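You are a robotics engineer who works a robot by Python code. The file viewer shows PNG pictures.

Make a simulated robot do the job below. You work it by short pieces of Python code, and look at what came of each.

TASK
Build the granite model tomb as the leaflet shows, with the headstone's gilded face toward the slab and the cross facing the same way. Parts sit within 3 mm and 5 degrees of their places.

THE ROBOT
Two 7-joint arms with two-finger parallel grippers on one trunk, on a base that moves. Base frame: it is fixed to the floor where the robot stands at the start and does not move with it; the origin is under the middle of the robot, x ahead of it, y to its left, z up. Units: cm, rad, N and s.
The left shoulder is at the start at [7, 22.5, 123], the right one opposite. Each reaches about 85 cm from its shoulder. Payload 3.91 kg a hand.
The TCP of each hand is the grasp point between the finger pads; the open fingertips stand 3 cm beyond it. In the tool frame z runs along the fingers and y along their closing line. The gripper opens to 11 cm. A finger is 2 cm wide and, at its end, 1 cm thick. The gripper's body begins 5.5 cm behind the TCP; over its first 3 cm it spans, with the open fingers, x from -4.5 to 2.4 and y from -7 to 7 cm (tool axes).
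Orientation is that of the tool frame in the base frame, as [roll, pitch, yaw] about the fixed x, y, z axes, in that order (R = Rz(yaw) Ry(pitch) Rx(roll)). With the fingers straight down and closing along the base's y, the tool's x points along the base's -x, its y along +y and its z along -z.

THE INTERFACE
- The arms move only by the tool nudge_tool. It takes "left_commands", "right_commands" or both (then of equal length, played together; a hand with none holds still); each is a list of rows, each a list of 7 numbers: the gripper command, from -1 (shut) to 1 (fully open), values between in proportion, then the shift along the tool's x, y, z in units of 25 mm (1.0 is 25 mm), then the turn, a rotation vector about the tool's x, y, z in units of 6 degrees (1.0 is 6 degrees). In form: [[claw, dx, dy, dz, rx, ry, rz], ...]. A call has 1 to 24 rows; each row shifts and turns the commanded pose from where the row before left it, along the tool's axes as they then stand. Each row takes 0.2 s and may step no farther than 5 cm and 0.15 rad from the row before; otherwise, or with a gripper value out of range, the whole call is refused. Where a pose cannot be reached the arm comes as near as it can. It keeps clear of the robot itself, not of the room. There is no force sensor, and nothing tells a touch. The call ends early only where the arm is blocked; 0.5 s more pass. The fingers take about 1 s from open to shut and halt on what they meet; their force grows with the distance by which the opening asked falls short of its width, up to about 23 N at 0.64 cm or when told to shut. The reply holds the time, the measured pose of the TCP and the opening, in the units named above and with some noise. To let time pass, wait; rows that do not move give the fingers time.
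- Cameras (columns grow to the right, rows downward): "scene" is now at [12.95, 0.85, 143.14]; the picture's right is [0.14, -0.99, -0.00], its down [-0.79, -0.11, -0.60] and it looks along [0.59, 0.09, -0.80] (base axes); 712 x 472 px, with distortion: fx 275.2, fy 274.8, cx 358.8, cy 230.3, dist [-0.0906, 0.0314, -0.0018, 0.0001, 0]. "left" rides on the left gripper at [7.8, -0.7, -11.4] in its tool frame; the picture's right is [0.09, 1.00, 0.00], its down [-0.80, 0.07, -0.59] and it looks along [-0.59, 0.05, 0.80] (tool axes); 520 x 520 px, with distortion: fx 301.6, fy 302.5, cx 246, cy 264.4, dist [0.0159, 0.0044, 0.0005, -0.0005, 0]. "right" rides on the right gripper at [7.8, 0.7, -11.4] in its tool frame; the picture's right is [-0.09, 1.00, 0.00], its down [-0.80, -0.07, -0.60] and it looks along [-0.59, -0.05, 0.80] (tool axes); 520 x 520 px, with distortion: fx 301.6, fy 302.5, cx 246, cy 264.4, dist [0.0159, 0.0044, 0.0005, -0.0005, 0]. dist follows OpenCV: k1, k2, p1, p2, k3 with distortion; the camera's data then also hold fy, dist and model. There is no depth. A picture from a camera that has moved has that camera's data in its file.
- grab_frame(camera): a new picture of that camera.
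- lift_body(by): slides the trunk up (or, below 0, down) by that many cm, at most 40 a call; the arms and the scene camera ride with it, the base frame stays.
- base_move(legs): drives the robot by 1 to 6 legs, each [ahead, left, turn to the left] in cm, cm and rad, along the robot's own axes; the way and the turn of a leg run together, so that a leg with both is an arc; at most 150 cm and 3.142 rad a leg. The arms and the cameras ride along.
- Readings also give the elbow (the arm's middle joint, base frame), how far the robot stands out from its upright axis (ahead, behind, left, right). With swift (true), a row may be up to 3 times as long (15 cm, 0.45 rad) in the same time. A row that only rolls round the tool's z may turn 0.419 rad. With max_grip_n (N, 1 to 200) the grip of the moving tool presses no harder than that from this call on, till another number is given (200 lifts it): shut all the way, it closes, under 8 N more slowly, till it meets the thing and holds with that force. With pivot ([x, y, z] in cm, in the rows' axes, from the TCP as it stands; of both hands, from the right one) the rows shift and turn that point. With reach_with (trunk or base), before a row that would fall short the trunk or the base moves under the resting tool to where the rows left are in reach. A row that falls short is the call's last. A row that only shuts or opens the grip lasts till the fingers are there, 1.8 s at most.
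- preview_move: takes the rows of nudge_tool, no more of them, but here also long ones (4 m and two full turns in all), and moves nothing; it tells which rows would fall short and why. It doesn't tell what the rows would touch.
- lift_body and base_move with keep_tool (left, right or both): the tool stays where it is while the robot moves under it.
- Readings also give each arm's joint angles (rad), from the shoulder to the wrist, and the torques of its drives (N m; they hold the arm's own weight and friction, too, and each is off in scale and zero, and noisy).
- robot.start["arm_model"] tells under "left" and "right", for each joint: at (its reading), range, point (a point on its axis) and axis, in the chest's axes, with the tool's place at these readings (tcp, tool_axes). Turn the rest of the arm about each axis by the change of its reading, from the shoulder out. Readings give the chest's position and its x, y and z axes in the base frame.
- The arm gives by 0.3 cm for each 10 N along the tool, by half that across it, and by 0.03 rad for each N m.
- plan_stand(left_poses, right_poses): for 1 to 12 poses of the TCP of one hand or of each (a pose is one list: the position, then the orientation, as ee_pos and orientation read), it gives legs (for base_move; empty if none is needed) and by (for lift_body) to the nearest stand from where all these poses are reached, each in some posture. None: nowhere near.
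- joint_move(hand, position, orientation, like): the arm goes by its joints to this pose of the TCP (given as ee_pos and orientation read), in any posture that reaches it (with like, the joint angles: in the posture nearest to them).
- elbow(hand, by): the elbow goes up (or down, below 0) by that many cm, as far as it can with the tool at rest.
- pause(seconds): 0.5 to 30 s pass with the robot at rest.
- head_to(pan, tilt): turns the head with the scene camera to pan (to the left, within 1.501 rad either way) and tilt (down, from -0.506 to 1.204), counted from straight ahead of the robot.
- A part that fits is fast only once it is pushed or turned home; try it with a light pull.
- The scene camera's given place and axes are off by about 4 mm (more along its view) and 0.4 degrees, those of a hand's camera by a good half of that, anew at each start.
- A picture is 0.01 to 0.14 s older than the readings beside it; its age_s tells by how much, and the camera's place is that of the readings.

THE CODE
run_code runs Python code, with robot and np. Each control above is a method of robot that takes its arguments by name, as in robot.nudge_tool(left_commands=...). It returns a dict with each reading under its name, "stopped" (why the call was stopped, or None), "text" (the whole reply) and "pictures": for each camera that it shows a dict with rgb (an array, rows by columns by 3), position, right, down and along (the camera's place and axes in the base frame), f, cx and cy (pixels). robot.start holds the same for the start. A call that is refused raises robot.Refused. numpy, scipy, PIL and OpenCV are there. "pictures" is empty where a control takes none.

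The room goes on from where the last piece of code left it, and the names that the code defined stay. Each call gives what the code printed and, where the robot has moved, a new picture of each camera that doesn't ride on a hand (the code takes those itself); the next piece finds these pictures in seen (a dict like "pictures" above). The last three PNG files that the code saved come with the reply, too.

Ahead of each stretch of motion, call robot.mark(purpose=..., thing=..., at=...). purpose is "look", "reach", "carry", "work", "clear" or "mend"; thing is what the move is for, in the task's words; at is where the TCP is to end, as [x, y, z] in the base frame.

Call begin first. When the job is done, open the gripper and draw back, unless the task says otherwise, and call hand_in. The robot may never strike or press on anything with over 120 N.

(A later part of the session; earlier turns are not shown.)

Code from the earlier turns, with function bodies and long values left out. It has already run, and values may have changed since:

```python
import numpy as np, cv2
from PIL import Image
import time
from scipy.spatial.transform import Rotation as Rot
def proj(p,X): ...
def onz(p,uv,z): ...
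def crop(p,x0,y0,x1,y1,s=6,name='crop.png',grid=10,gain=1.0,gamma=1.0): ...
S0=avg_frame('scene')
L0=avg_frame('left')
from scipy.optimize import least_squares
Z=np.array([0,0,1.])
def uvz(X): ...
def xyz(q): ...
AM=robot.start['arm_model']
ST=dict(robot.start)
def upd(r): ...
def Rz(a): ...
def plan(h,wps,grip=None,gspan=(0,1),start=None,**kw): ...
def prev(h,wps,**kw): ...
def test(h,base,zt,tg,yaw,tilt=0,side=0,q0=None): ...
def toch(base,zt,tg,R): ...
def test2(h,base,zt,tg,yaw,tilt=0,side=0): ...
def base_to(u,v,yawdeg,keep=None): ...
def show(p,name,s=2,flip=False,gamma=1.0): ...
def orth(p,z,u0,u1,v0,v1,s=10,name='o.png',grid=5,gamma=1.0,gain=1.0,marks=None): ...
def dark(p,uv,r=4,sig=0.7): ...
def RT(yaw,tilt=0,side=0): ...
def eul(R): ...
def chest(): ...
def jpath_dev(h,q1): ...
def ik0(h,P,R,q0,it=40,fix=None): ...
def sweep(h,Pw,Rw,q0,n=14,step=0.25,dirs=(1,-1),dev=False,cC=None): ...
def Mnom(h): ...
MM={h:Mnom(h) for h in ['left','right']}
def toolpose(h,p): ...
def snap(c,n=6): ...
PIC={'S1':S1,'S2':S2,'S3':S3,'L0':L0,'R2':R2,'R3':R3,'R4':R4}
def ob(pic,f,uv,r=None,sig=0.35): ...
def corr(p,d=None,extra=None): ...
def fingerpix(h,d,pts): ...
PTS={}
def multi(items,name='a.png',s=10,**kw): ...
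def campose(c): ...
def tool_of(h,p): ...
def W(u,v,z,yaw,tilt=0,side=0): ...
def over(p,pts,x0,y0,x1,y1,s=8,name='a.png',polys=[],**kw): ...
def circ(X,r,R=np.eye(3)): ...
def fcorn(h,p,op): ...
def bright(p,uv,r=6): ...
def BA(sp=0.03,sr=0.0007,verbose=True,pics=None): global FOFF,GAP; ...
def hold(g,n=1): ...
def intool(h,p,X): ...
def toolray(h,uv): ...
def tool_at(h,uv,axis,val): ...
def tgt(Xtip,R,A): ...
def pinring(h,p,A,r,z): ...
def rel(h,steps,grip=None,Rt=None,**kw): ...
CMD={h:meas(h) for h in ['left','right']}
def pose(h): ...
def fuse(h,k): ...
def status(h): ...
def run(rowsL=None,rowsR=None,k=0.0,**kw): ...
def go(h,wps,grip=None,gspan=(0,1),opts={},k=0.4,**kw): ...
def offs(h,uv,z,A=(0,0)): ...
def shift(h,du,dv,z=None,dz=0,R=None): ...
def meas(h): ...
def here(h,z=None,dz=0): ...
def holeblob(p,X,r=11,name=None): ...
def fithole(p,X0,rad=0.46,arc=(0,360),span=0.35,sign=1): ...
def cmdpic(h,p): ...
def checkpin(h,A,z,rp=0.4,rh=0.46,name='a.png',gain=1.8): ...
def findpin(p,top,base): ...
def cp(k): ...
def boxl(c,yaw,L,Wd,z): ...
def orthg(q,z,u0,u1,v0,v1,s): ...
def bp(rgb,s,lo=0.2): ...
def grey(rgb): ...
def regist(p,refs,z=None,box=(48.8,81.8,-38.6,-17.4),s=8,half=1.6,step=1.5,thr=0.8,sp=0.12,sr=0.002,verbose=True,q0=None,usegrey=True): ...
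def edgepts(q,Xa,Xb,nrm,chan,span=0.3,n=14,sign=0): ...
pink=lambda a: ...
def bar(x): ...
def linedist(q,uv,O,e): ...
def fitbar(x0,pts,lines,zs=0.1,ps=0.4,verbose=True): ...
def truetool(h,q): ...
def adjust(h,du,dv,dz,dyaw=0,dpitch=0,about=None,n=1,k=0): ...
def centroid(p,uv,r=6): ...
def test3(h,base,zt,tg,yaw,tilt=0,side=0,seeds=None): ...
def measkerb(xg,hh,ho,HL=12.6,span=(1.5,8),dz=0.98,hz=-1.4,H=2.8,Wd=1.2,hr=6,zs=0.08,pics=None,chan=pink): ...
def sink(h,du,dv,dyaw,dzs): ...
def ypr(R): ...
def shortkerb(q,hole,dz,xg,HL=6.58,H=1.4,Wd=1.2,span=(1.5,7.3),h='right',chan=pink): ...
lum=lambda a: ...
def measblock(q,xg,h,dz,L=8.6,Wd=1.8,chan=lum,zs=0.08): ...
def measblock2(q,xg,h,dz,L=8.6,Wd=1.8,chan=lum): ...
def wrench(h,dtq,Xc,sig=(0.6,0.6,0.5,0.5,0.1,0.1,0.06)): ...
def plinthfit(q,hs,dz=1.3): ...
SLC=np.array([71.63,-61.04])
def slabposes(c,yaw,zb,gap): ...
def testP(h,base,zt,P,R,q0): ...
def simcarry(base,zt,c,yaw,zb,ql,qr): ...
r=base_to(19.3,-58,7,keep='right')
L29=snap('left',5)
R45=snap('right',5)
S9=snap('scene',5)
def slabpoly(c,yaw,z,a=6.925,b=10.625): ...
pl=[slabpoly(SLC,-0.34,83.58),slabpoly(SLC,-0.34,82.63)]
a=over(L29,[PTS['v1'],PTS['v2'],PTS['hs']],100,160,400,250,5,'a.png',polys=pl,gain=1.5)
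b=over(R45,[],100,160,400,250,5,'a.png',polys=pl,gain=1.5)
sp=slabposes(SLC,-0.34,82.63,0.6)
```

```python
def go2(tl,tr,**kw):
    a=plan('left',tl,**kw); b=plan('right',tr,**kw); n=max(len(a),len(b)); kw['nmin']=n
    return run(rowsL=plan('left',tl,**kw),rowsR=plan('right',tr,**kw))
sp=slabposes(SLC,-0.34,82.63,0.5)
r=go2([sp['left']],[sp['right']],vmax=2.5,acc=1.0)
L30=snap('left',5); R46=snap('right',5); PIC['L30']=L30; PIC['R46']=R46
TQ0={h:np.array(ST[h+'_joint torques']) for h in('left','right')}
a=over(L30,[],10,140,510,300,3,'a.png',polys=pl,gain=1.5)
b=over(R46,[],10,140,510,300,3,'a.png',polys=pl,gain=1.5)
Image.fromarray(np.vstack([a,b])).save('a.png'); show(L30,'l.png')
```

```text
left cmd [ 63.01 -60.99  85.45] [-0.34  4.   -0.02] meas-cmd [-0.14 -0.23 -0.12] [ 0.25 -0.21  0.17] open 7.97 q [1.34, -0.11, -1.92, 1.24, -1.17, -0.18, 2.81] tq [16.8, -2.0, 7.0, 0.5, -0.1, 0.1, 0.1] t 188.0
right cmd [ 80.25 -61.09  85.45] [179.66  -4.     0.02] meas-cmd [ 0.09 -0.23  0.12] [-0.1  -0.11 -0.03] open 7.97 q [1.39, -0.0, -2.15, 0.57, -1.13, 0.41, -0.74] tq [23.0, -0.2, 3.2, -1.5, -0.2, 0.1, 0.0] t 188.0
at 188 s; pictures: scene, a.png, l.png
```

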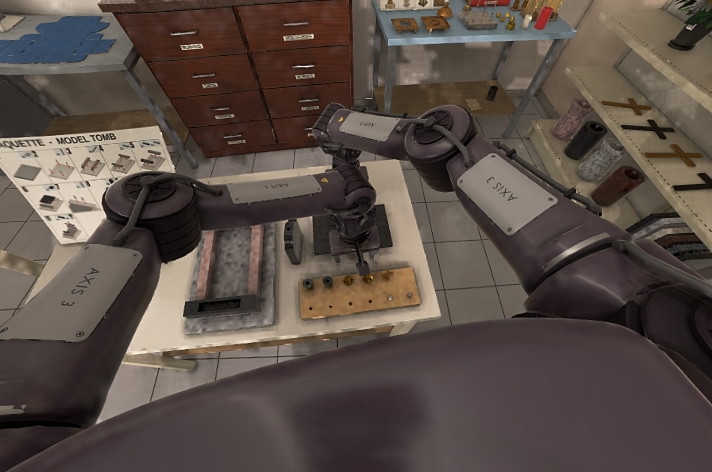

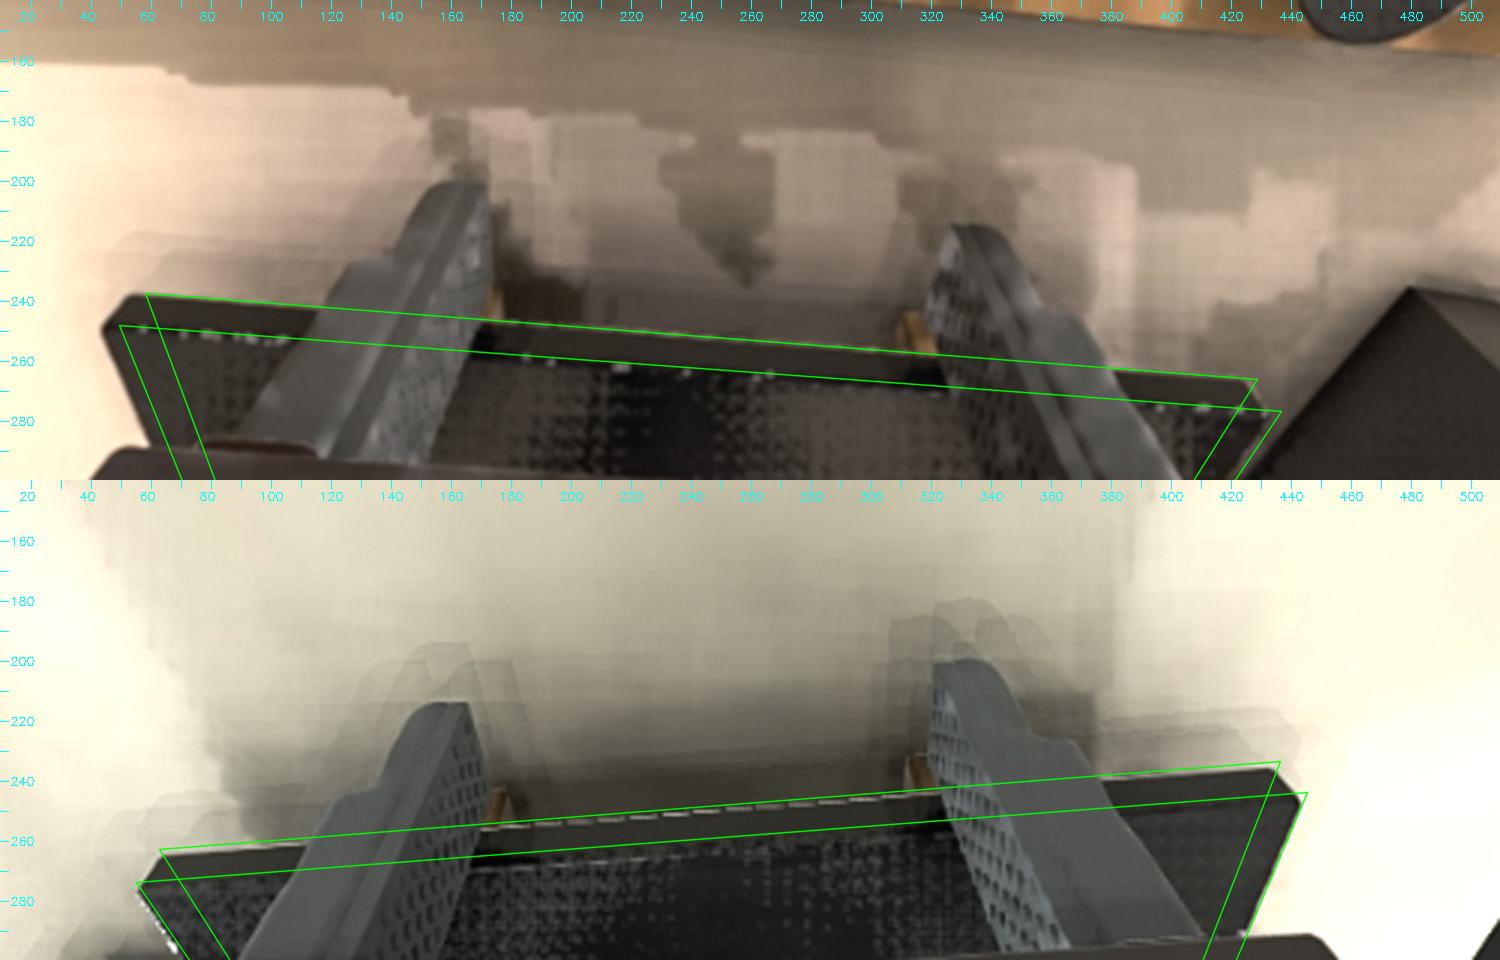

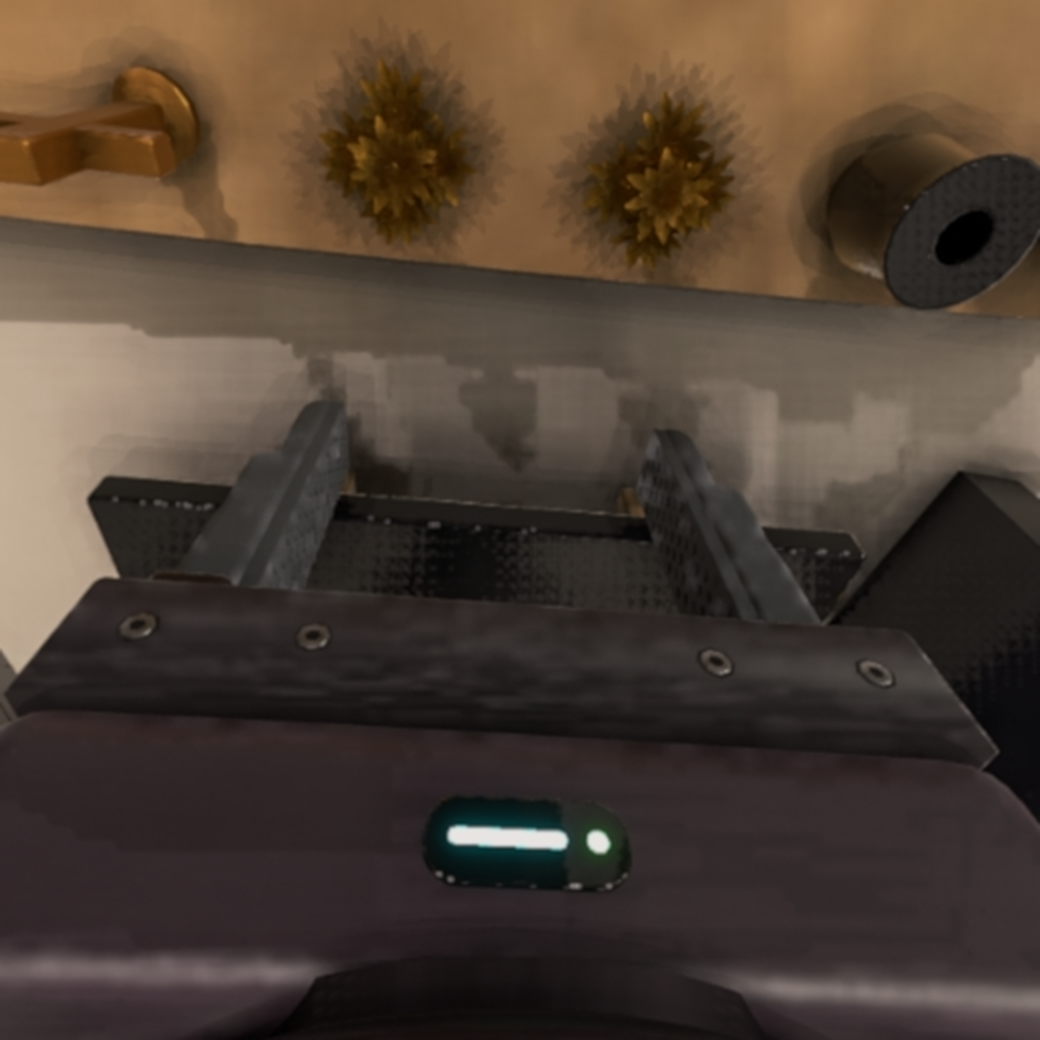

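```python
multi([(L30,52,245,16,16),(L30,428,272,16,16),(R46,62,270,16,16),(R46,436,243,16,16)],'a.png',s=12,grid=5,gain=2.0,gamma=0.8)
```

```text
at 188 s; pictures: a.png
```

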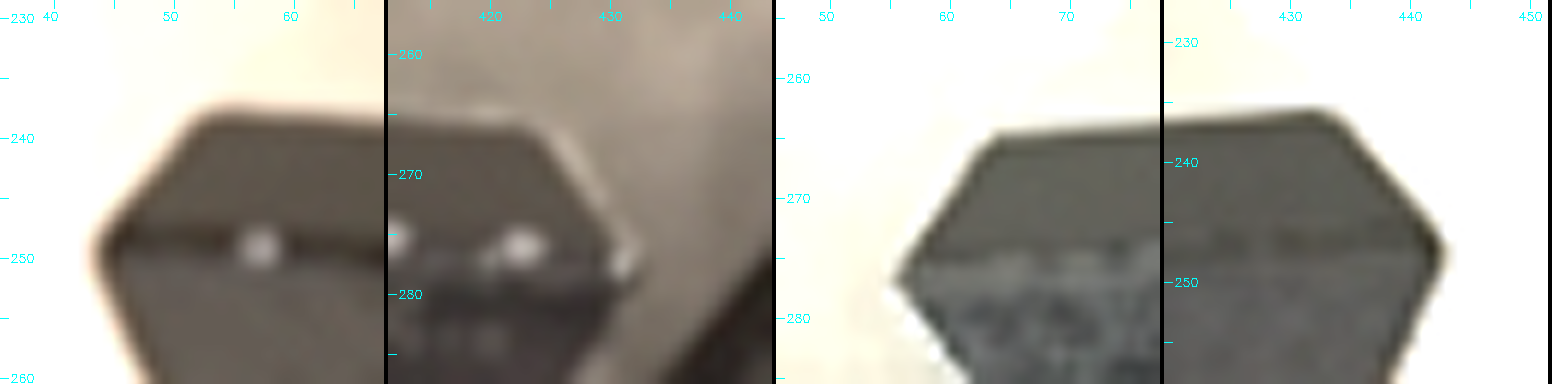

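```python
def edgefit(h,bl,tl,br,tr,Ls=21.25,T=1.05):
    P,R=CMD[h]; up=R.T@Z
    p=dict(L0); p['cam']=h; p['position']=MM[h][1]-FOFF[h]; p['right'],p['down'],p['along']=MM[h][0].T; q=corr(p)
    def pts(x):
        e=np.array([x[3],1,0]); e=e-up*(e@up); e/=np.linalg.norm(e); c=x[:3]
        return np.array([c-e*Ls/2,c-e*Ls/2+up*x[4],c+e*Ls/2,c+e*Ls/2+up*x[4]])
    so=least_squares(lambda x:(proj(q,pts(x))-np.array([bl,tl,br,tr])).ravel(),[-1.5,0,2.9,0,1.0])
    print(h,'bottom edge mid in tool',so.x[:3].round(2),'yaw',np.degrees(so.x[3]).round(2),'T',so.x[4].round(2),'res',np.abs(so.fun).max().round(2),'->table',uvz(P+R@so.x[:3]).round(2)); return so.x
edgefit('left',(52,237.2),(42.8,249.2),(424,265.3),(432.8,277.5))
edgefit('right',(63,264.3),(54.6,276.3),(434,235.1),(443.5,247.3))
for h in('left','right'):
    print(h,tool_at(h,(171,201.5) if h=='left' else (164.5,213),0,1.0).round(2),tool_at(h,(327,213.5) if h=='left' else (321,201),0,1.0).round(2))
```

```text
left bottom edge mid in tool [-1.75 -0.05  2.9 ] yaw -0.02 T 1.05 res 0.43 ->table [ 64.95 -61.05  82.68]
right bottom edge mid in tool [-1.74 -0.21  3.04] yaw 0.11 T 1.05 res 0.29 ->table [ 78.3  -60.87  82.55]
left [ 1.   -4.06  2.91] [1.   4.1  3.01]
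right [ 1.   -4.09  2.99] [1.   4.03 2.88]
at 188 s; pictures: none, as the robot has not moved
```

```python
nS=np.array([np.cos(np.radians(-0.34)),np.sin(np.radians(-0.34))])
def both(dl,dr,n=3,**kw):
    return go2([shift('left',dl[0],dl[1],dz=dl[2])],[shift('right',dr[0],dr[1],dz=dr[2])],nmin=n,**kw)
r=both((1.25*nS[0],1.25*nS[1],0.05),(-1.25*nS[0],-1.25*nS[1],-0.03),n=5,vmax=0.4,acc=0.2)
def forces():
    for h in('left','right'):
        P,R=CMD[h]; wrench(h,np.array(ST[h+'_joint torques'])-TQ0[h],P+R@np.array([-1,0,2.9]))
forces()
L31=snap('left',4); R47=snap('right',4)
a=crop(L31,10,140,510,300,3,'a.png',gain=1.5); b=crop(R47,10,140,510,300,3,'a.png',gain=1.5)
Image.fromarray(np.vstack([a,b])).save('a.png')
multi([(L31,42,232,20,20),(L31,438,260,20,20),(R47,52,258,20,20),(R47,446,230,20,20)],'b.png',s=10,grid=5,gain=2.0,gamma=0.8)
```

```text
left cmd [ 64.26 -61.    85.5 ] [-0.34  4.   -0.02] meas-cmd [-0.78 -0.1  -0.1 ] [ 0.   -1.17  0.23] open 7.97 q [1.34, -0.13, -1.92, 1.19, -1.18, -0.15, 2.77] tq [22.5, 0.2, 8.4, -4.7, 1.9, -2.8, -0.0] t 189.3
right cmd [ 79.   -61.08  85.42] [179.66  -4.     0.02] meas-cmd [ 0.72 -0.36  0.32] [-0.03  1.85 -0.01] open 7.97 q [1.42, 0.09, -2.09, 0.74, -1.1, 0.3, -0.68] tq [13.6, -3.0, 4.4, 4.2, -3.2, 2.3, 0.2] t 189.3
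F(uvz) on the hand [-14.7   2.    1.8] chi2 [7.5] J5 axis [-0.93 -0.35  0.1 ]
F(uvz) on the hand [15.   0.8  3.1] chi2 [47.1] J5 axis [ 0.75 -0.61  0.27]
at 189 s; pictures: scene, a.png, b.png
```

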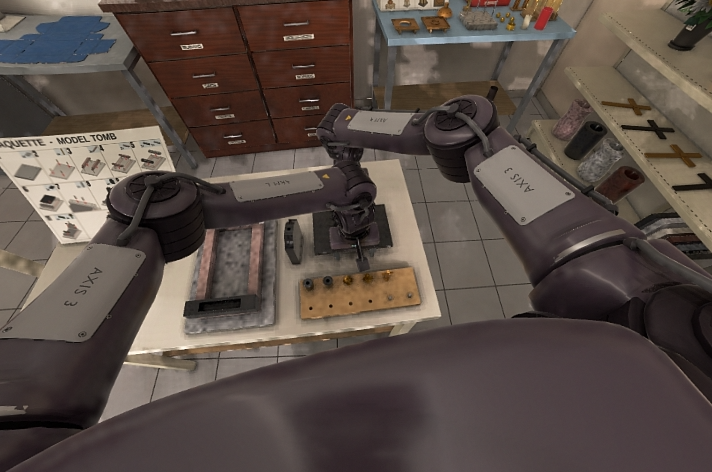

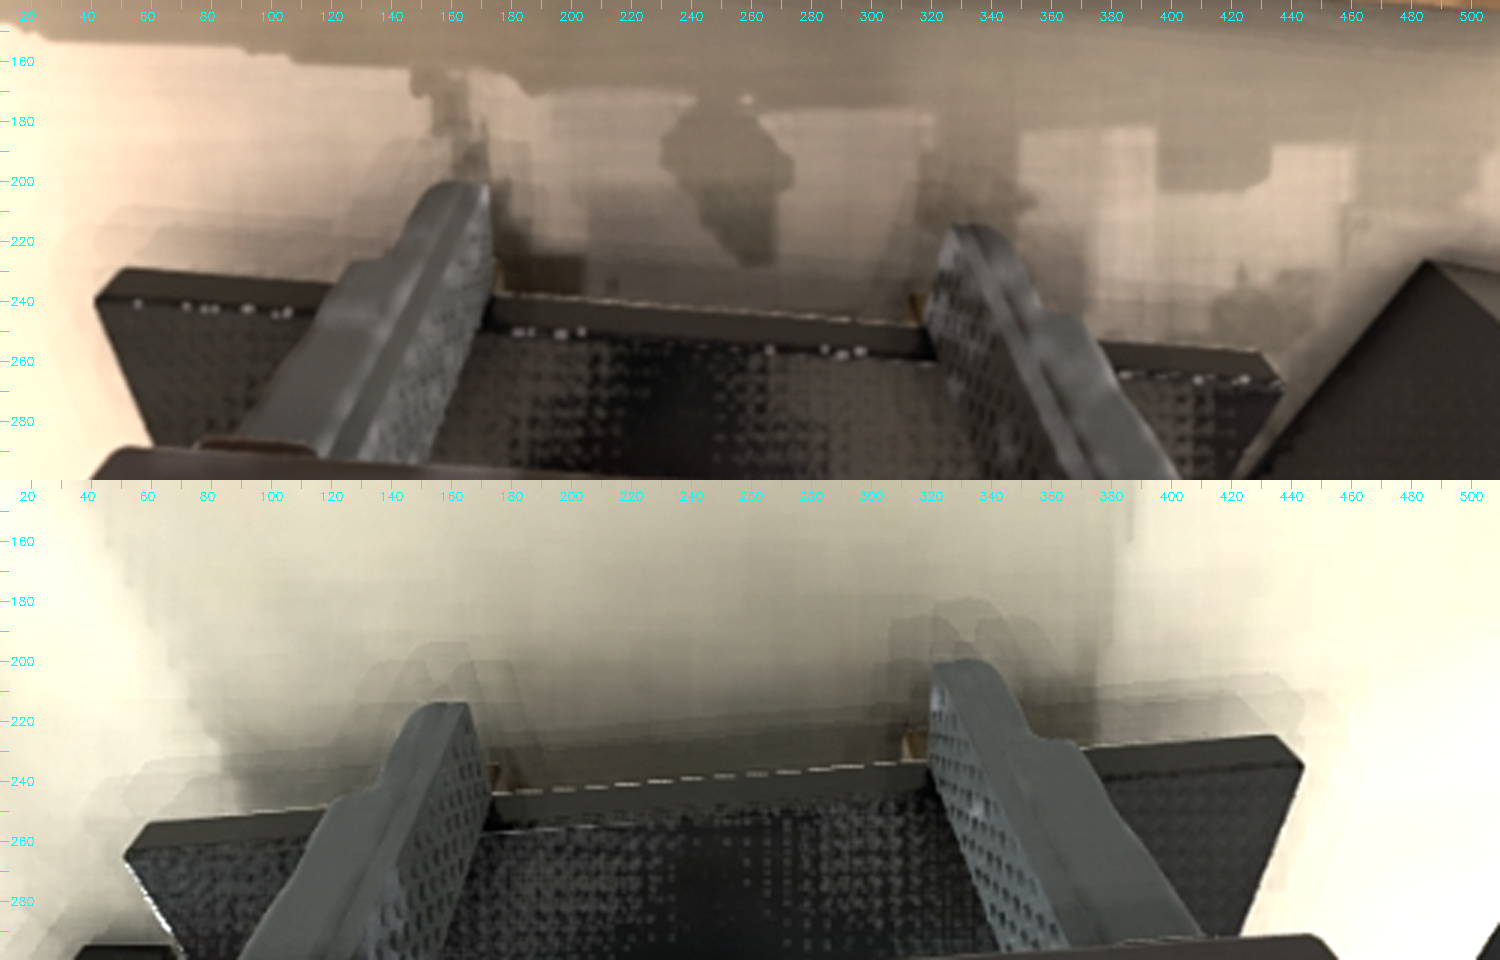

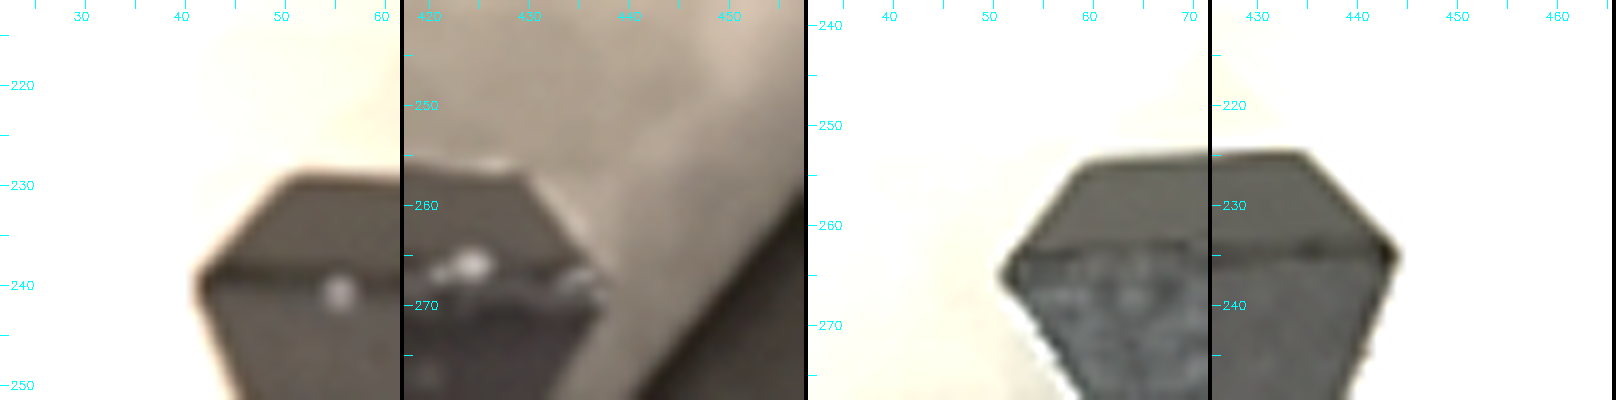

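```python
edgefit('left',(50,228),(40.5,239.8),(429.3,256.2),(438.3,268.3))
edgefit('right',(59,253),(50.3,265),(435,224.2),(444.8,235.3))
def squeeze(dl,dr,al,ar,n=3):
    out=[]
    for h,d,a in(('left',dl,al),('right',dr,ar)):
        P,R=CMD[h]; c=P+R@np.array([-1,0,2.9]); nn=-R[:,0].copy(); nn[2]=0; nn/=np.linalg.norm(nn)
        Q=Rot.from_rotvec(-np.cross(Z,nn)*np.radians(a)).as_matrix()
        out.append([(c+Q@(P-c)+nn*d,Q@R)])
    print([ypr(o[0][1]) for o in out])
    return go2(*out,nmin=n,vmax=0.4,acc=0.2)
robot.mark(purpose='carry',thing='slab',at=xyz([65.3,-19.9,87.1]).round(1).tolist())
squeeze(0.35,0.4,1.0,2.0); forces()
def ride(f):
    c0,C0=chest(); h0=ST['robot x, y, heading'][2]; r=upd(f()); c1,C1=chest(); Q=Rz(ST['robot x, y, heading'][2]-h0)
    for h in CMD: P,R=CMD[h]; CMD[h]=(c1+Q@(P-c0),Q@R); status(h)
    print(r['stopped']); return r
r=ride(lambda: robot.lift_body(by=1.0)); forces()
L32=snap('left',4); R48=snap('right',4)
a=crop(L32,10,140,510,300,3,'a.png',gain=1.5); b=crop(R48,10,140,510,300,3,'a.png',gain=1.5)
Image.fromarray(np.vstack([a,b])).save('a.png')
multi([(L32,42,232,20,20),(L32,438,260,20,20),(R48,52,258,20,20),(R48,446,230,20,20)],'b.png',s=10,grid=5,gain=2.0,gamma=0.8)
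```

```text
left bottom edge mid in tool [-1.15 -0.02  2.93] yaw 0.17 T 1.05 res 0.43 ->table [ 65.61 -61.02  82.66]
right bottom edge mid in tool [-1.11 -0.23  3.22] yaw -0.07 T 1.05 res 0.07 ->table [ 77.68 -60.84  82.29]
[array([-0.34,  5.  , -0.03]), array([179.66,  -6.  ,   0.04])]
left cmd [ 64.56 -61.    85.48] [-0.34  5.   -0.03] meas-cmd [-1.04 -0.04 -0.08] [ 0.03 -1.77  0.18] open 7.97 q [1.34, -0.12, -1.92, 1.19, -1.18, -0.16, 2.78] tq [27.1, 3.4, 8.0, -7.1, 2.5, -4.5, -0.1] t 190.1
right cmd [ 78.7  -61.08  85.38] [179.66  -6.     0.04] meas-cmd [ 1.06 -0.33  0.36] [-0.11  2.58 -0.13] open 7.97 q [1.41, 0.05, -2.11, 0.68, -1.12, 0.34, -0.71] tq [9.5, -4.6, 4.0, 5.7, -4.7, 3.2, 0.2] t 190.1
F(uvz) on the hand [-23.    1.1   1.8] chi2 [12.6] J5 axis [-0.93 -0.35  0.1 ]
F(uvz) on the hand [22.   1.7  4.5] chi2 [41.] J5 axis [ 0.73 -0.61  0.3 ]
left cmd [ 64.28 -61.08  86.3 ] [-0.34  5.   -0.03] meas-cmd [-0.35 -0.12  0.15] [ 0.05 -1.16  0.15] open 7.97 q [1.34, -0.12, -1.92, 1.18, -1.17, -0.16, 2.77] tq [22.0, 0.1, 6.9, -2.8, 0.8, -1.7, 0.1] t 190.9
right cmd [ 78.42 -61.16  86.2 ] [179.66  -6.     0.04] meas-cmd [ 0.43 -0.1   0.7 ] [-0.17  1.39 -0.03] open 7.94 q [1.42, 0.06, -2.1, 0.71, -1.14, 0.35, -0.69] tq [15.8, -0.7, 3.3, 1.0, -1.2, 0.8, 0.3] t 190.9
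None
F(uvz) on the hand [-8.7 -0.2 -0.6] chi2 [4.8] J5 axis [-0.93 -0.36  0.09]
F(uvz) on the hand [5.6 0.2 7.9] chi2 [36.5] J5 axis [ 0.74 -0.61  0.29]
at 191 s; pictures: scene, a.png, b.png
```

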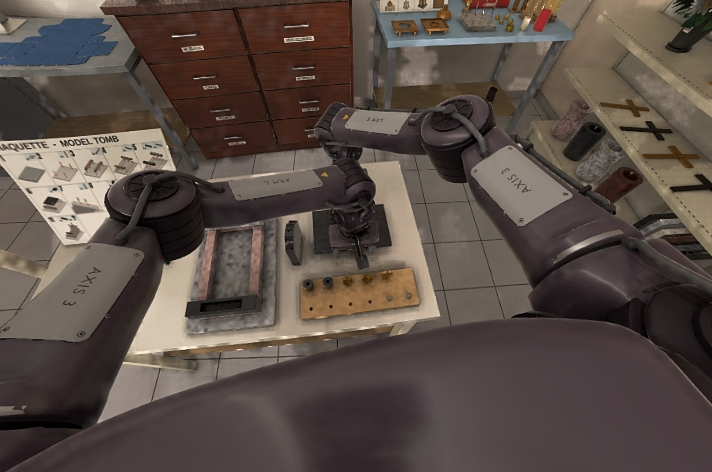

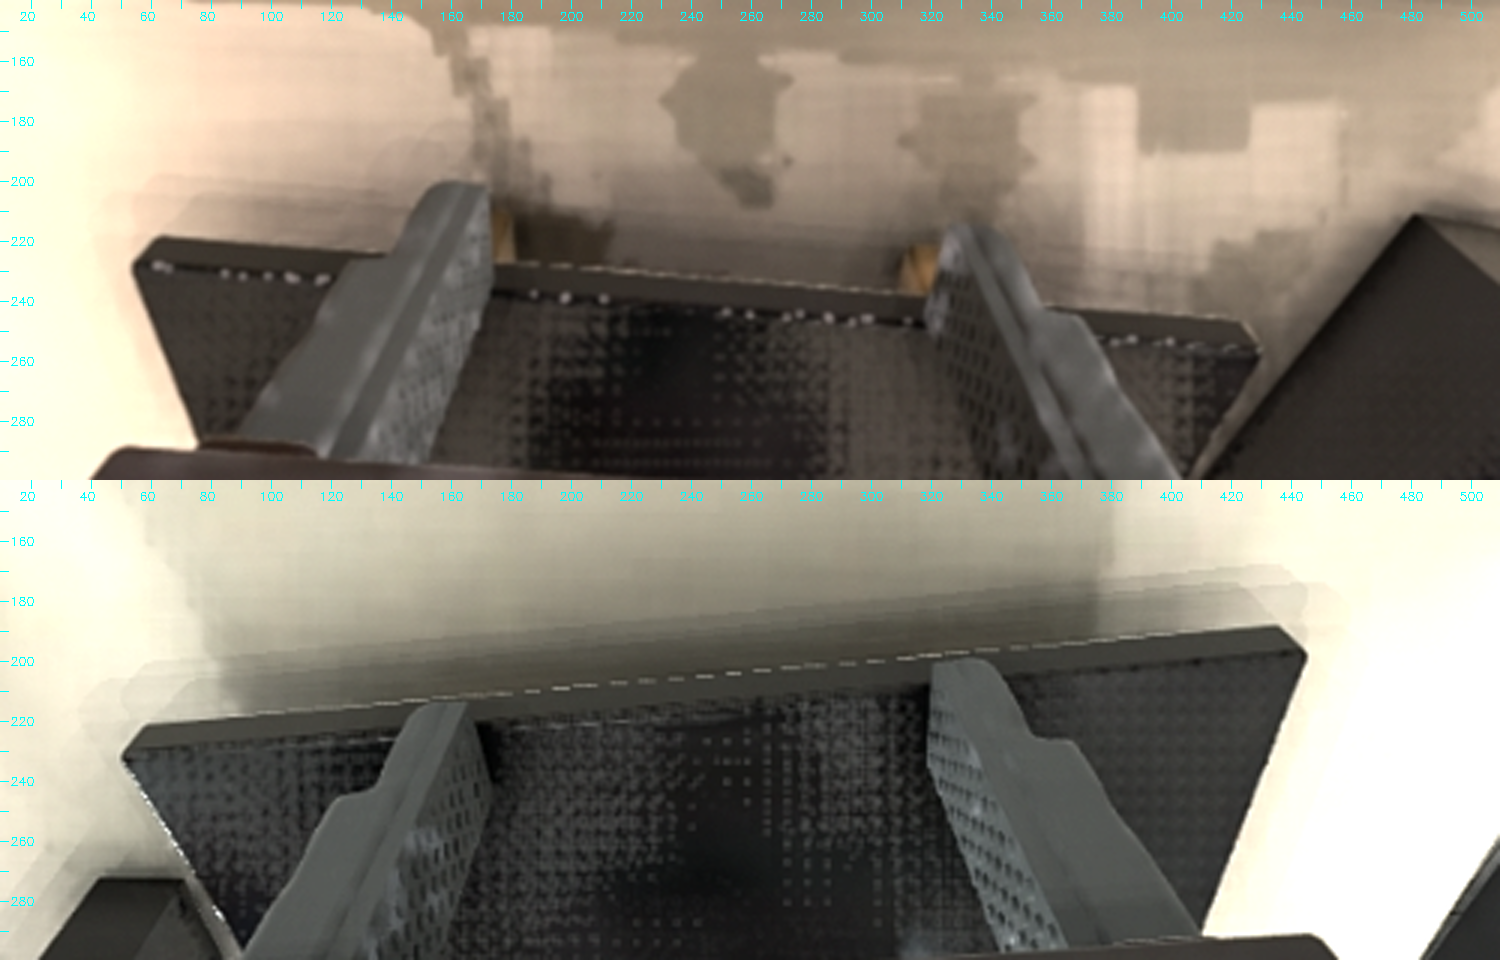

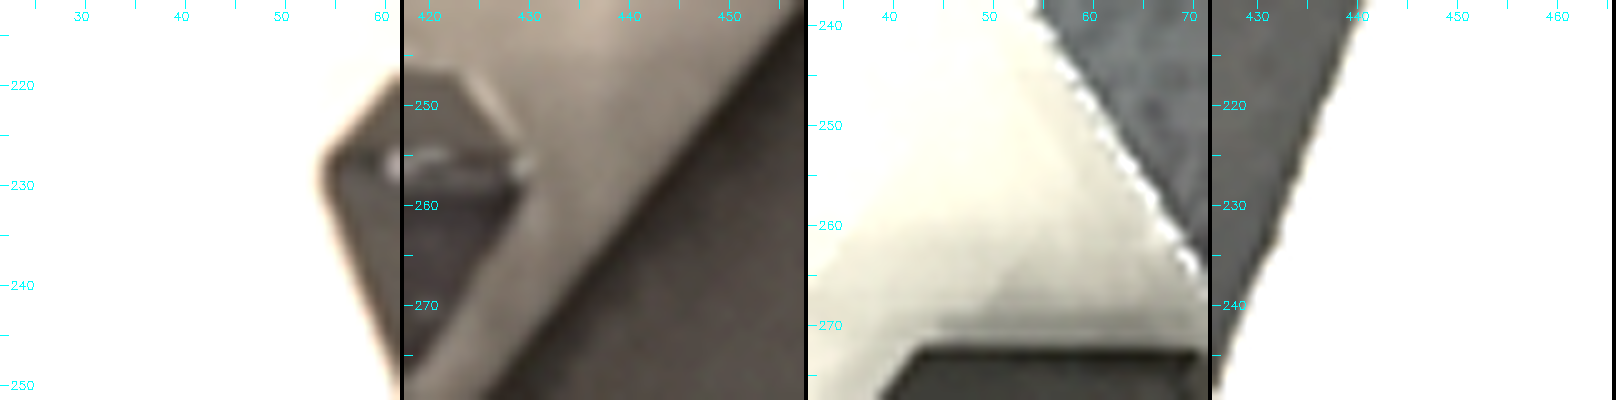

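```python
print(r['text'])
multi([(L32,58,224,14,14),(L32,425,252,14,14),(R48,56,226,14,14),(R48,439,194,14,14)],'b.png',s=13,grid=5,gain=2.0,gamma=0.8)
S10=snap('scene',5); crop(S10,270,190,430,330,8,'a.png',gain=1.4)
for i in range(3): print(uvz(campose('left')['position']).round(2),uvz(campose('right')['position']).round(2),uvz(campose('scene')['position']).round(2))
print(uvz(S9['position']).round(2),uvz(S9['along']).round(4),uvz(S10['along']).round(4))
```

```text
clock: 190.9
left_ee_pos: [82.15, -32.82, 86.46]
left_orientation: [3.138, 0.068, -2.763]
left_opening: 7.97
left_joint angles: [1.344, -0.124, -1.916, 1.183, -1.169, -0.159, 2.766]
left_joint torques: [21.96, 0.14, 6.91, -2.77, 0.81, -1.69, 0.13]
left_elbow: [62.04, -13.92, 123.66]
right_ee_pos: [96.18, -27.35, 86.94]
right_orientation: [3.141, 0.08, 0.376]
right_opening: 7.94
right_joint angles: [1.419, 0.063, -2.101, 0.712, -1.136, 0.351, -0.691]
right_joint torques: [15.83, -0.7, 3.31, 1.04, -1.23, 0.76, 0.34]
right_elbow: [82.49, -48.34, 125.63]
trunk travel left (down, up): [-80.7, 13.3]
robot x, y, heading: [39.69, -46.06, 0.507]
stands out: [70.0, 26.5, 28.6, 30.8]
chest position: [39.68, -46.11, 130.92]
chest axes: [[0.8735, 0.4869, -0.003], [-0.4869, 0.8735, 0.0005], [0.0029, 0.001, 1.0]]
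head pan, tilt: [-0.248, 1.03]
[ 55.38 -61.87  97.37] [ 87.55 -61.9   97.64] [ 31.43 -57.82 150.41]
[ 55.38 -61.87  97.37] [ 87.55 -61.9   97.64] [ 31.43 -57.82 150.41]
[ 55.38 -61.87  97.37] [ 87.55 -61.9   97.64] [ 31.43 -57.82 150.41]
[ 31.76 -57.77 149.61] [ 0.5063 -0.0638 -0.86  ] [ 0.5082 -0.0635 -0.8589]
at 191 s; pictures: b.png, a.png
```

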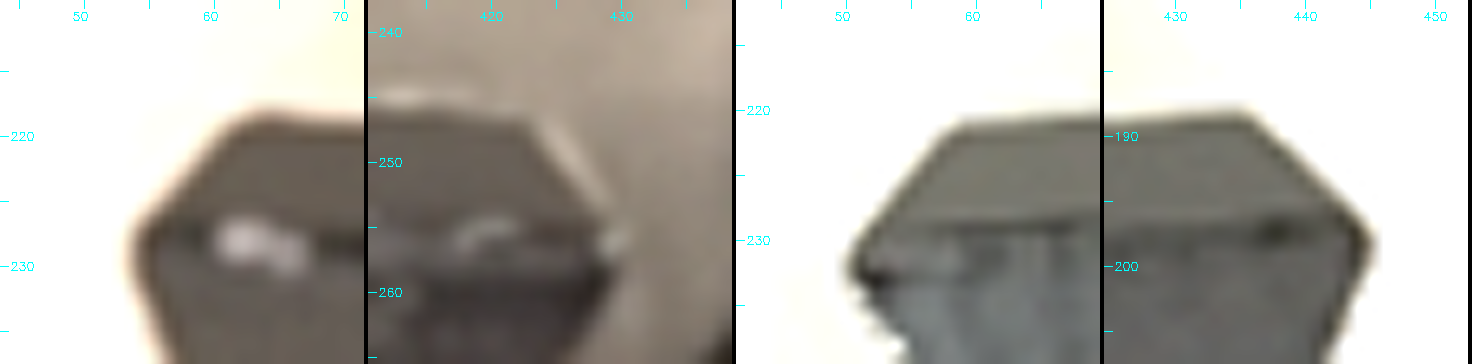

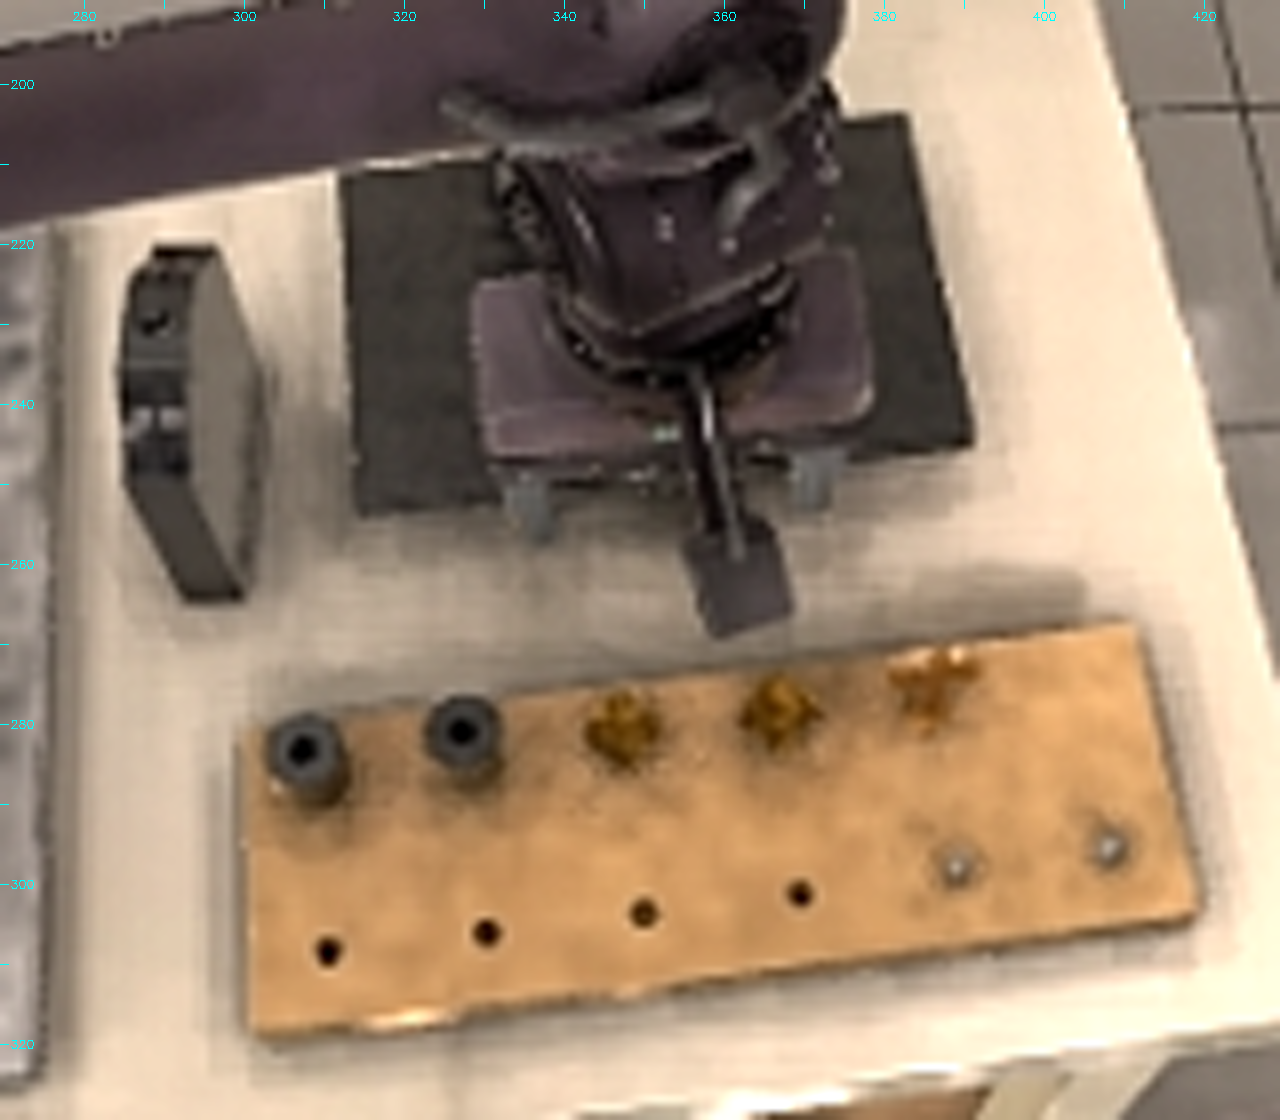

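```python
xl=edgefit('left',(62.8,217.8),(53,228.3),(423,245.8),(430.8,256.5))
xr=edgefit('right',(58.7,220.5),(49.7,231.5),(435.5,187.7),(445.8,198))
for h,x in(('left',xl),('right',xr)):
    P,R=meas(h); print(h,uvz(P+R@x[:3]).round(2),'tip',uvz(P+R@[-1,0,2.95]).round(2),uvz(P+R@[1,0,2.95]).round(2))
for h,p,x in(('left',L30,[-1.75,-0.05,2.9]),('right',R46,[-1.74,-0.21,3.04]),('left',L31,[-1.15,-0.02,2.93]),('right',R47,[-1.11,-0.23,3.22]),('left',L32,xl[:3]),('right',R48,xr[:3])):
    P,R=truetool(h,corr(p)); print(h,uvz(P+R@np.array(x)).round(2),'TCP',uvz(P).round(2),ypr(R))
```

```text
left bottom edge mid in tool [-1.09  0.11  4.02] yaw 0.08 T 1.05 res 0.36 ->table [ 65.71 -60.98  82.39]
right bottom edge mid in tool [ 0.46 -0.11  4.34] yaw 0.22 T 1.09 res 0.15 ->table [ 78.43 -61.05  81.84]
left [ 65.29 -61.08  82.51] tip [ 65.13 -61.2   83.57] [ 63.13 -61.19  83.44]
right [ 78.97 -61.16  82.54] tip [ 77.62 -61.25  84.04] [ 79.62 -61.27  83.88]
left [ 64.71 -61.3   82.65] TCP [ 62.77 -61.26  85.43] [-0.1   3.75  0.15]
right [ 78.4  -61.02  82.6 ] TCP [ 80.35 -61.25  85.51] [179.52  -4.1   -0.02]
left [ 64.72 -61.16  82.65] TCP [ 63.42 -61.15  85.52] [-0.31  2.85  0.29]
right [ 78.54 -61.14  82.67] TCP [ 79.77 -61.38  85.85] [179.59  -2.18   0.05]
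left [ 65.26 -61.09  82.58] TCP [ 63.9  -61.2   86.52] [-0.28  3.79  0.05]
right [ 78.98 -61.02  82.58] TCP [ 78.87 -61.13  86.94] [179.43  -4.63   0.03]
at 191 s; pictures: none, as the robot has not moved
```

```python
SLC=np.array([72.12,-61.06]); SLW=6.9
def slabposes(c,yaw,zb,gap,tilt=(10,10),zc=2.5,xf=-1.12):
    out={}
    for h,yw,t in(('left',yaw,tilt[0]),('right',yaw+180,tilt[1])):
        R=RT(yw,t); n=xyz([np.cos(np.radians(yw)),np.sin(np.radians(yw)),0])
        Xc=xyz([c[0],c[1],zb])-n*(SLW+gap)
        out[h]=(Xc-R@np.array([xf,0,zc]),R)
    return out
keys=[((72.12,-61.06),-0.3,82.6),((70,-59),-10,92.6),((67,-45),-50,92.6),((65.33,-28.04),-90.35,90),((65.33,-28.04),-90.35,84.3)]
ql0=np.array(ST['left_joint angles']);qr0=np.array(ST['right_joint angles'])
def score(base,zt,tilt,keys=keys,verbose=False):
    ql,qr=ql0,qr0; worst=9
    for c,y,z in keys:
        sp=slabposes(c,y,z,0,(tilt,tilt))
        ql,e,m,el=testP('left',base,zt,*sp['left'],ql); qr,e2,m2,el2=testP('right',base,zt,*sp['right'],qr)
        worst=min(worst,m-e*0.2,m2-e2*0.2)
        if verbose: print(c,y,z,'L',ql.round(2),round(e,1),round(m,2),'R',qr.round(2),round(e2,1),round(m2,2))
    return worst
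t0=time.time(); res=[]
for v_ in(-54,-50,-46,-42):
    for y_ in(10,18,26):
        for zt in(132,137):
            res.append((round(score((19.4,v_,y_),zt,10),2),v_,y_,zt))
print(sorted(res)[::-1][:10],time.time()-t0)
b=sorted(res)[-1]; score((19.4,b[1],b[2]),b[3],10,verbose=True)
```

```text
[(np.float64(0.07), -50, 10, 132), (np.float64(0.07), -54, 10, 132), (np.float64(0.04), -54, 18, 132), (np.float64(0.03), -54, 18, 137), (np.float64(-0.98), -46, 10, 132), (np.float64(-1.17), -50, 10, 137), (np.float64(-1.33), -50, 18, 132), (np.float64(-1.43), -46, 10, 137), (np.float64(-1.67), -50, 18, 137), (np.float64(-1.72), -54, 26, 132)] 3.414236545562744
(72.12, -61.06) -0.3 82.6 L [ 0.83 -0.34 -1.29  0.8  -1.14 -0.95  2.16] 0.0 0.07 R [ 1.34  0.1  -2.34  0.49 -1.06  0.66 -0.81] 0.0 0.22
(70, -59) -10 92.6 L [ 1.39 -0.19 -1.75  1.32 -1.32 -0.3   2.72] 0.0 0.15 R [ 1.62  0.38 -2.16  1.05 -1.18  0.47 -0.52] 0.0 0.28
(67, -45) -50 92.6 L [ 1.53  0.46 -1.9   1.79 -1.07 -0.15  1.82] 0.0 0.4 R [ 1.58  0.43 -1.98  1.37 -1.1   0.26  0.44] 0.0 0.37
(65.33, -28.04) -90.35 90 L [ 1.51  0.75 -1.94  1.48 -1.07  0.14  0.56] 0.0 0.4 R [ 1.43  0.13 -1.86  1.35 -1.07 -0.03  1.4 ] 0.0 0.39
(65.33, -28.04) -90.35 84.3 L [ 1.31  0.71 -1.83  1.34 -1.04  0.06  0.46] 0.0 0.43 R [ 1.27  0.1  -1.81  1.2  -1.04 -0.13  1.26] 0.0 0.42
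at 191 s; pictures: none, as the robot has not moved
```

```python
for t in(8,10,12):
    print('tilt',t,round(score((19.5,-57.6,7),130.9,t,verbose=True),2))
res=[]
for v_ in(-58,-55,-52):
    for y_ in(7,11,15):
        for zt in(128,131,134):
            res.append((round(float(score((19.4,v_,y_),zt,12)),2),v_,y_,zt))
print(sorted(res)[::-1][:10])
```

```text
(72.12, -61.06) -0.3 82.6 L [ 1.1  -0.05 -1.64  1.16 -1.26 -0.52  2.59] 0.0 0.21 R [ 1.34 -0.16 -2.57  0.38 -0.89  0.86 -0.53] 2.5 0.0
(70, -59) -10 92.6 L [ 1.55  0.08 -1.88  1.62 -1.22 -0.16  2.81] 0.0 0.19 R [ 1.62  0.1  -2.18  0.9  -1.17  0.53 -0.42] 0.0 0.3
(67, -45) -50 92.6 L [ 1.6   0.72 -1.95  1.89 -1.09 -0.11  1.71] 0.0 0.38 R [ 1.6   0.1  -2.01  1.15 -1.11  0.33  0.52] 0.0 0.35
(65.33, -28.04) -90.35 90 L [ 1.54  0.94 -1.95  1.45 -1.12  0.16  0.4 ] 0.0 0.35 R [ 1.43 -0.26 -1.86  0.91 -1.15  0.07  1.34] 0.0 0.14
(65.33, -28.04) -90.35 84.3 L [ 1.34  0.89 -1.83  1.32 -1.06  0.09  0.32] 0.0 0.4 R [ 1.24 -0.31 -1.78  0.71 -1.14 -0.06  1.15] 0.0 0.09
tilt 8 -0.51
(72.12, -61.06) -0.3 82.6 L [ 1.07 -0.03 -1.61  1.2  -1.25 -0.6   2.58] 0.0 0.21 R [ 1.32 -0.18 -2.57  0.34 -0.8   1.   -0.44] 10.2 0.0
(70, -59) -10 92.6 L [ 1.54  0.09 -1.87  1.65 -1.22 -0.22  2.82] 0.0 0.19 R [ 1.62  0.07 -2.22  0.84 -1.17  0.62 -0.44] 0.0 0.3
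(67, -45) -50 92.6 L [ 1.56  0.76 -1.91  1.9  -1.07 -0.13  1.68] 0.0 0.39 R [ 1.59  0.11 -2.    1.14 -1.1   0.35  0.5 ] 0.0 0.36
(65.33, -28.04) -90.35 90 L [ 1.52  0.95 -1.93  1.44 -1.11  0.19  0.37] 0.0 0.35 R [ 1.41 -0.22 -1.83  0.96 -1.13  0.04  1.34] 0.0 0.18
(65.33, -28.04) -90.35 84.3 L [ 1.33  0.9  -1.82  1.31 -1.06  0.13  0.3 ] 0.0 0.41 R [ 1.23 -0.26 -1.76  0.77 -1.11 -0.09  1.15] 0.0 0.14
tilt 10 -2.04
(72.12, -61.06) -0.3 82.6 L [ 1.04 -0.01 -1.58  1.22 -1.25 -0.67  2.56] 0.0 0.22 R [ 1.33 -0.19 -2.57  0.33 -0.69  1.11 -0.33] 16.4 0.0
(70, -59) -10 92.6 L [ 1.52  0.11 -1.86  1.67 -1.22 -0.27  2.82] 0.0 0.18 R [ 1.62  0.03 -2.29  0.79 -1.15  0.72 -0.45] 0.0 0.27
(67, -45) -50 92.6 L [ 1.53  0.8  -1.88  1.92 -1.05 -0.16  1.65] 0.0 0.41 R [ 1.58  0.13 -1.99  1.13 -1.09  0.38  0.49] 0.0 0.37
(65.33, -28.04) -90.35 90 L [ 1.51  0.96 -1.92  1.42 -1.11  0.22  0.35] 0.0 0.36 R [ 1.4  -0.18 -1.81  1.01 -1.1   0.02  1.33] 0.0 0.22
(65.33, -28.04) -90.35 84.3 L [ 1.32  0.9  -1.82  1.29 -1.05  0.17  0.28] 0.0 0.42 R [ 1.22 -0.22 -1.74  0.83 -1.08 -0.1   1.15] 0.0 0.18
tilt 12 -3.29
[(0.19, -58, 15, 128), (0.15, -55, 15, 131), (0.14, -55, 15, 128), (0.14, -55, 11, 128), (0.13, -58, 15, 131), (0.12, -52, 11, 128), (0.11, -52, 11, 131), (0.09, -55, 15, 134), (0.06, -52, 15, 134), (0.06, -52, 15, 131)]
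at 191 s; pictures: none, as the robot has not moved
```

```python
robot.mark(purpose='mend',thing='slab',at=xyz([63.2,-61,85.0]).round(1).tolist())
sp=slabposes(SLC,-0.34,85.6,1.2,(12,8))
print({h:uvz(sp[h][0]).round(2) for h in sp})
r=go2([shift('left',-1.0,0,dz=0.4),sp['left']],[shift('right',0.3,0,dz=1.3),sp['right']],vmax=1.5,acc=0.6,blend=0.6)
r=base_to(19.4,-56.5,15,keep='both')
for h in('left','right'): CMD[h]=meas(h); status(h)
L33=snap('left',4); R49=snap('right',4)
pl=[slabpoly(SLC,-0.34,83.65,6.9),slabpoly(SLC,-0.34,82.6,6.9)]
a=over(L33,[],10,100,510,300,3,'a.png',polys=pl,gain=1.5); b=over(R49,[],10,100,510,300,3,'a.png',polys=pl,gain=1.5)
Image.fromarray(np.vstack([a,b])).save('a.png')
sp=slabposes(SLC,-0.34,82.6,0.5,(12,12))
for h in sp: print(uvz(sp[h][0]).round(2)); prev(h,[sp[h]])
```

```text
{'left': array([ 62.4 , -61.  ,  87.81]), 'right': array([ 81.68, -61.12,  87.92])}
left cmd [ 62.4  -61.    87.81] [-0.34 12.   -0.07] meas-cmd [0.18 0.1  0.1 ] [-0.05 -0.02 -0.37] open 7.97 q [1.33, -0.04, -1.88, 1.4, -1.18, -0.4, 2.86] tq [15.9, -2.5, 7.5, 2.0, -0.0, 0.1, 0.3] t 195.6
right cmd [ 81.68 -61.12  87.92] [179.66  -8.     0.05] meas-cmd [ 0.27 -0.06  0.17] [-0.04  0.28 -0.12] open 7.95 q [1.02, -0.04, -0.18, 0.33, -1.0, -1.38, -1.9] tq [22.2, -1.3, 1.0, 6.8, -0.1, 0.1, -0.0] t 195.6
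base [ 19.1 -56.9   0. ] 15.4 None t 197.8
left cmd [ 62.77 -60.83  87.86] [-0.07 12.02  0.17] meas-cmd [0. 0. 0.] [0. 0. 0.] open 7.97 q [1.3, -0.25, -1.87, 1.21, -1.18, -0.37, 2.75] tq [15.7, -3.0, 7.3, 0.7, 0.1, 0.1, 0.2] t 197.8
right cmd [ 81.93 -61.11  88.06] [179.73  -7.9    0.04] meas-cmd [0. 0. 0.] [0. 0. 0.] open 7.95 q [0.91, 0.11, -0.01, 0.51, -1.38, -1.46, -1.59] tq [21.3, 0.5, 1.0, 7.0, -0.1, 0.1, -0.1] t 197.8
[ 63.1  -61.01  84.81]
3 every row is in reach
[ 81.14 -61.11  84.81]
3 every row is in reach
at 198 s; pictures: scene, a.png
```

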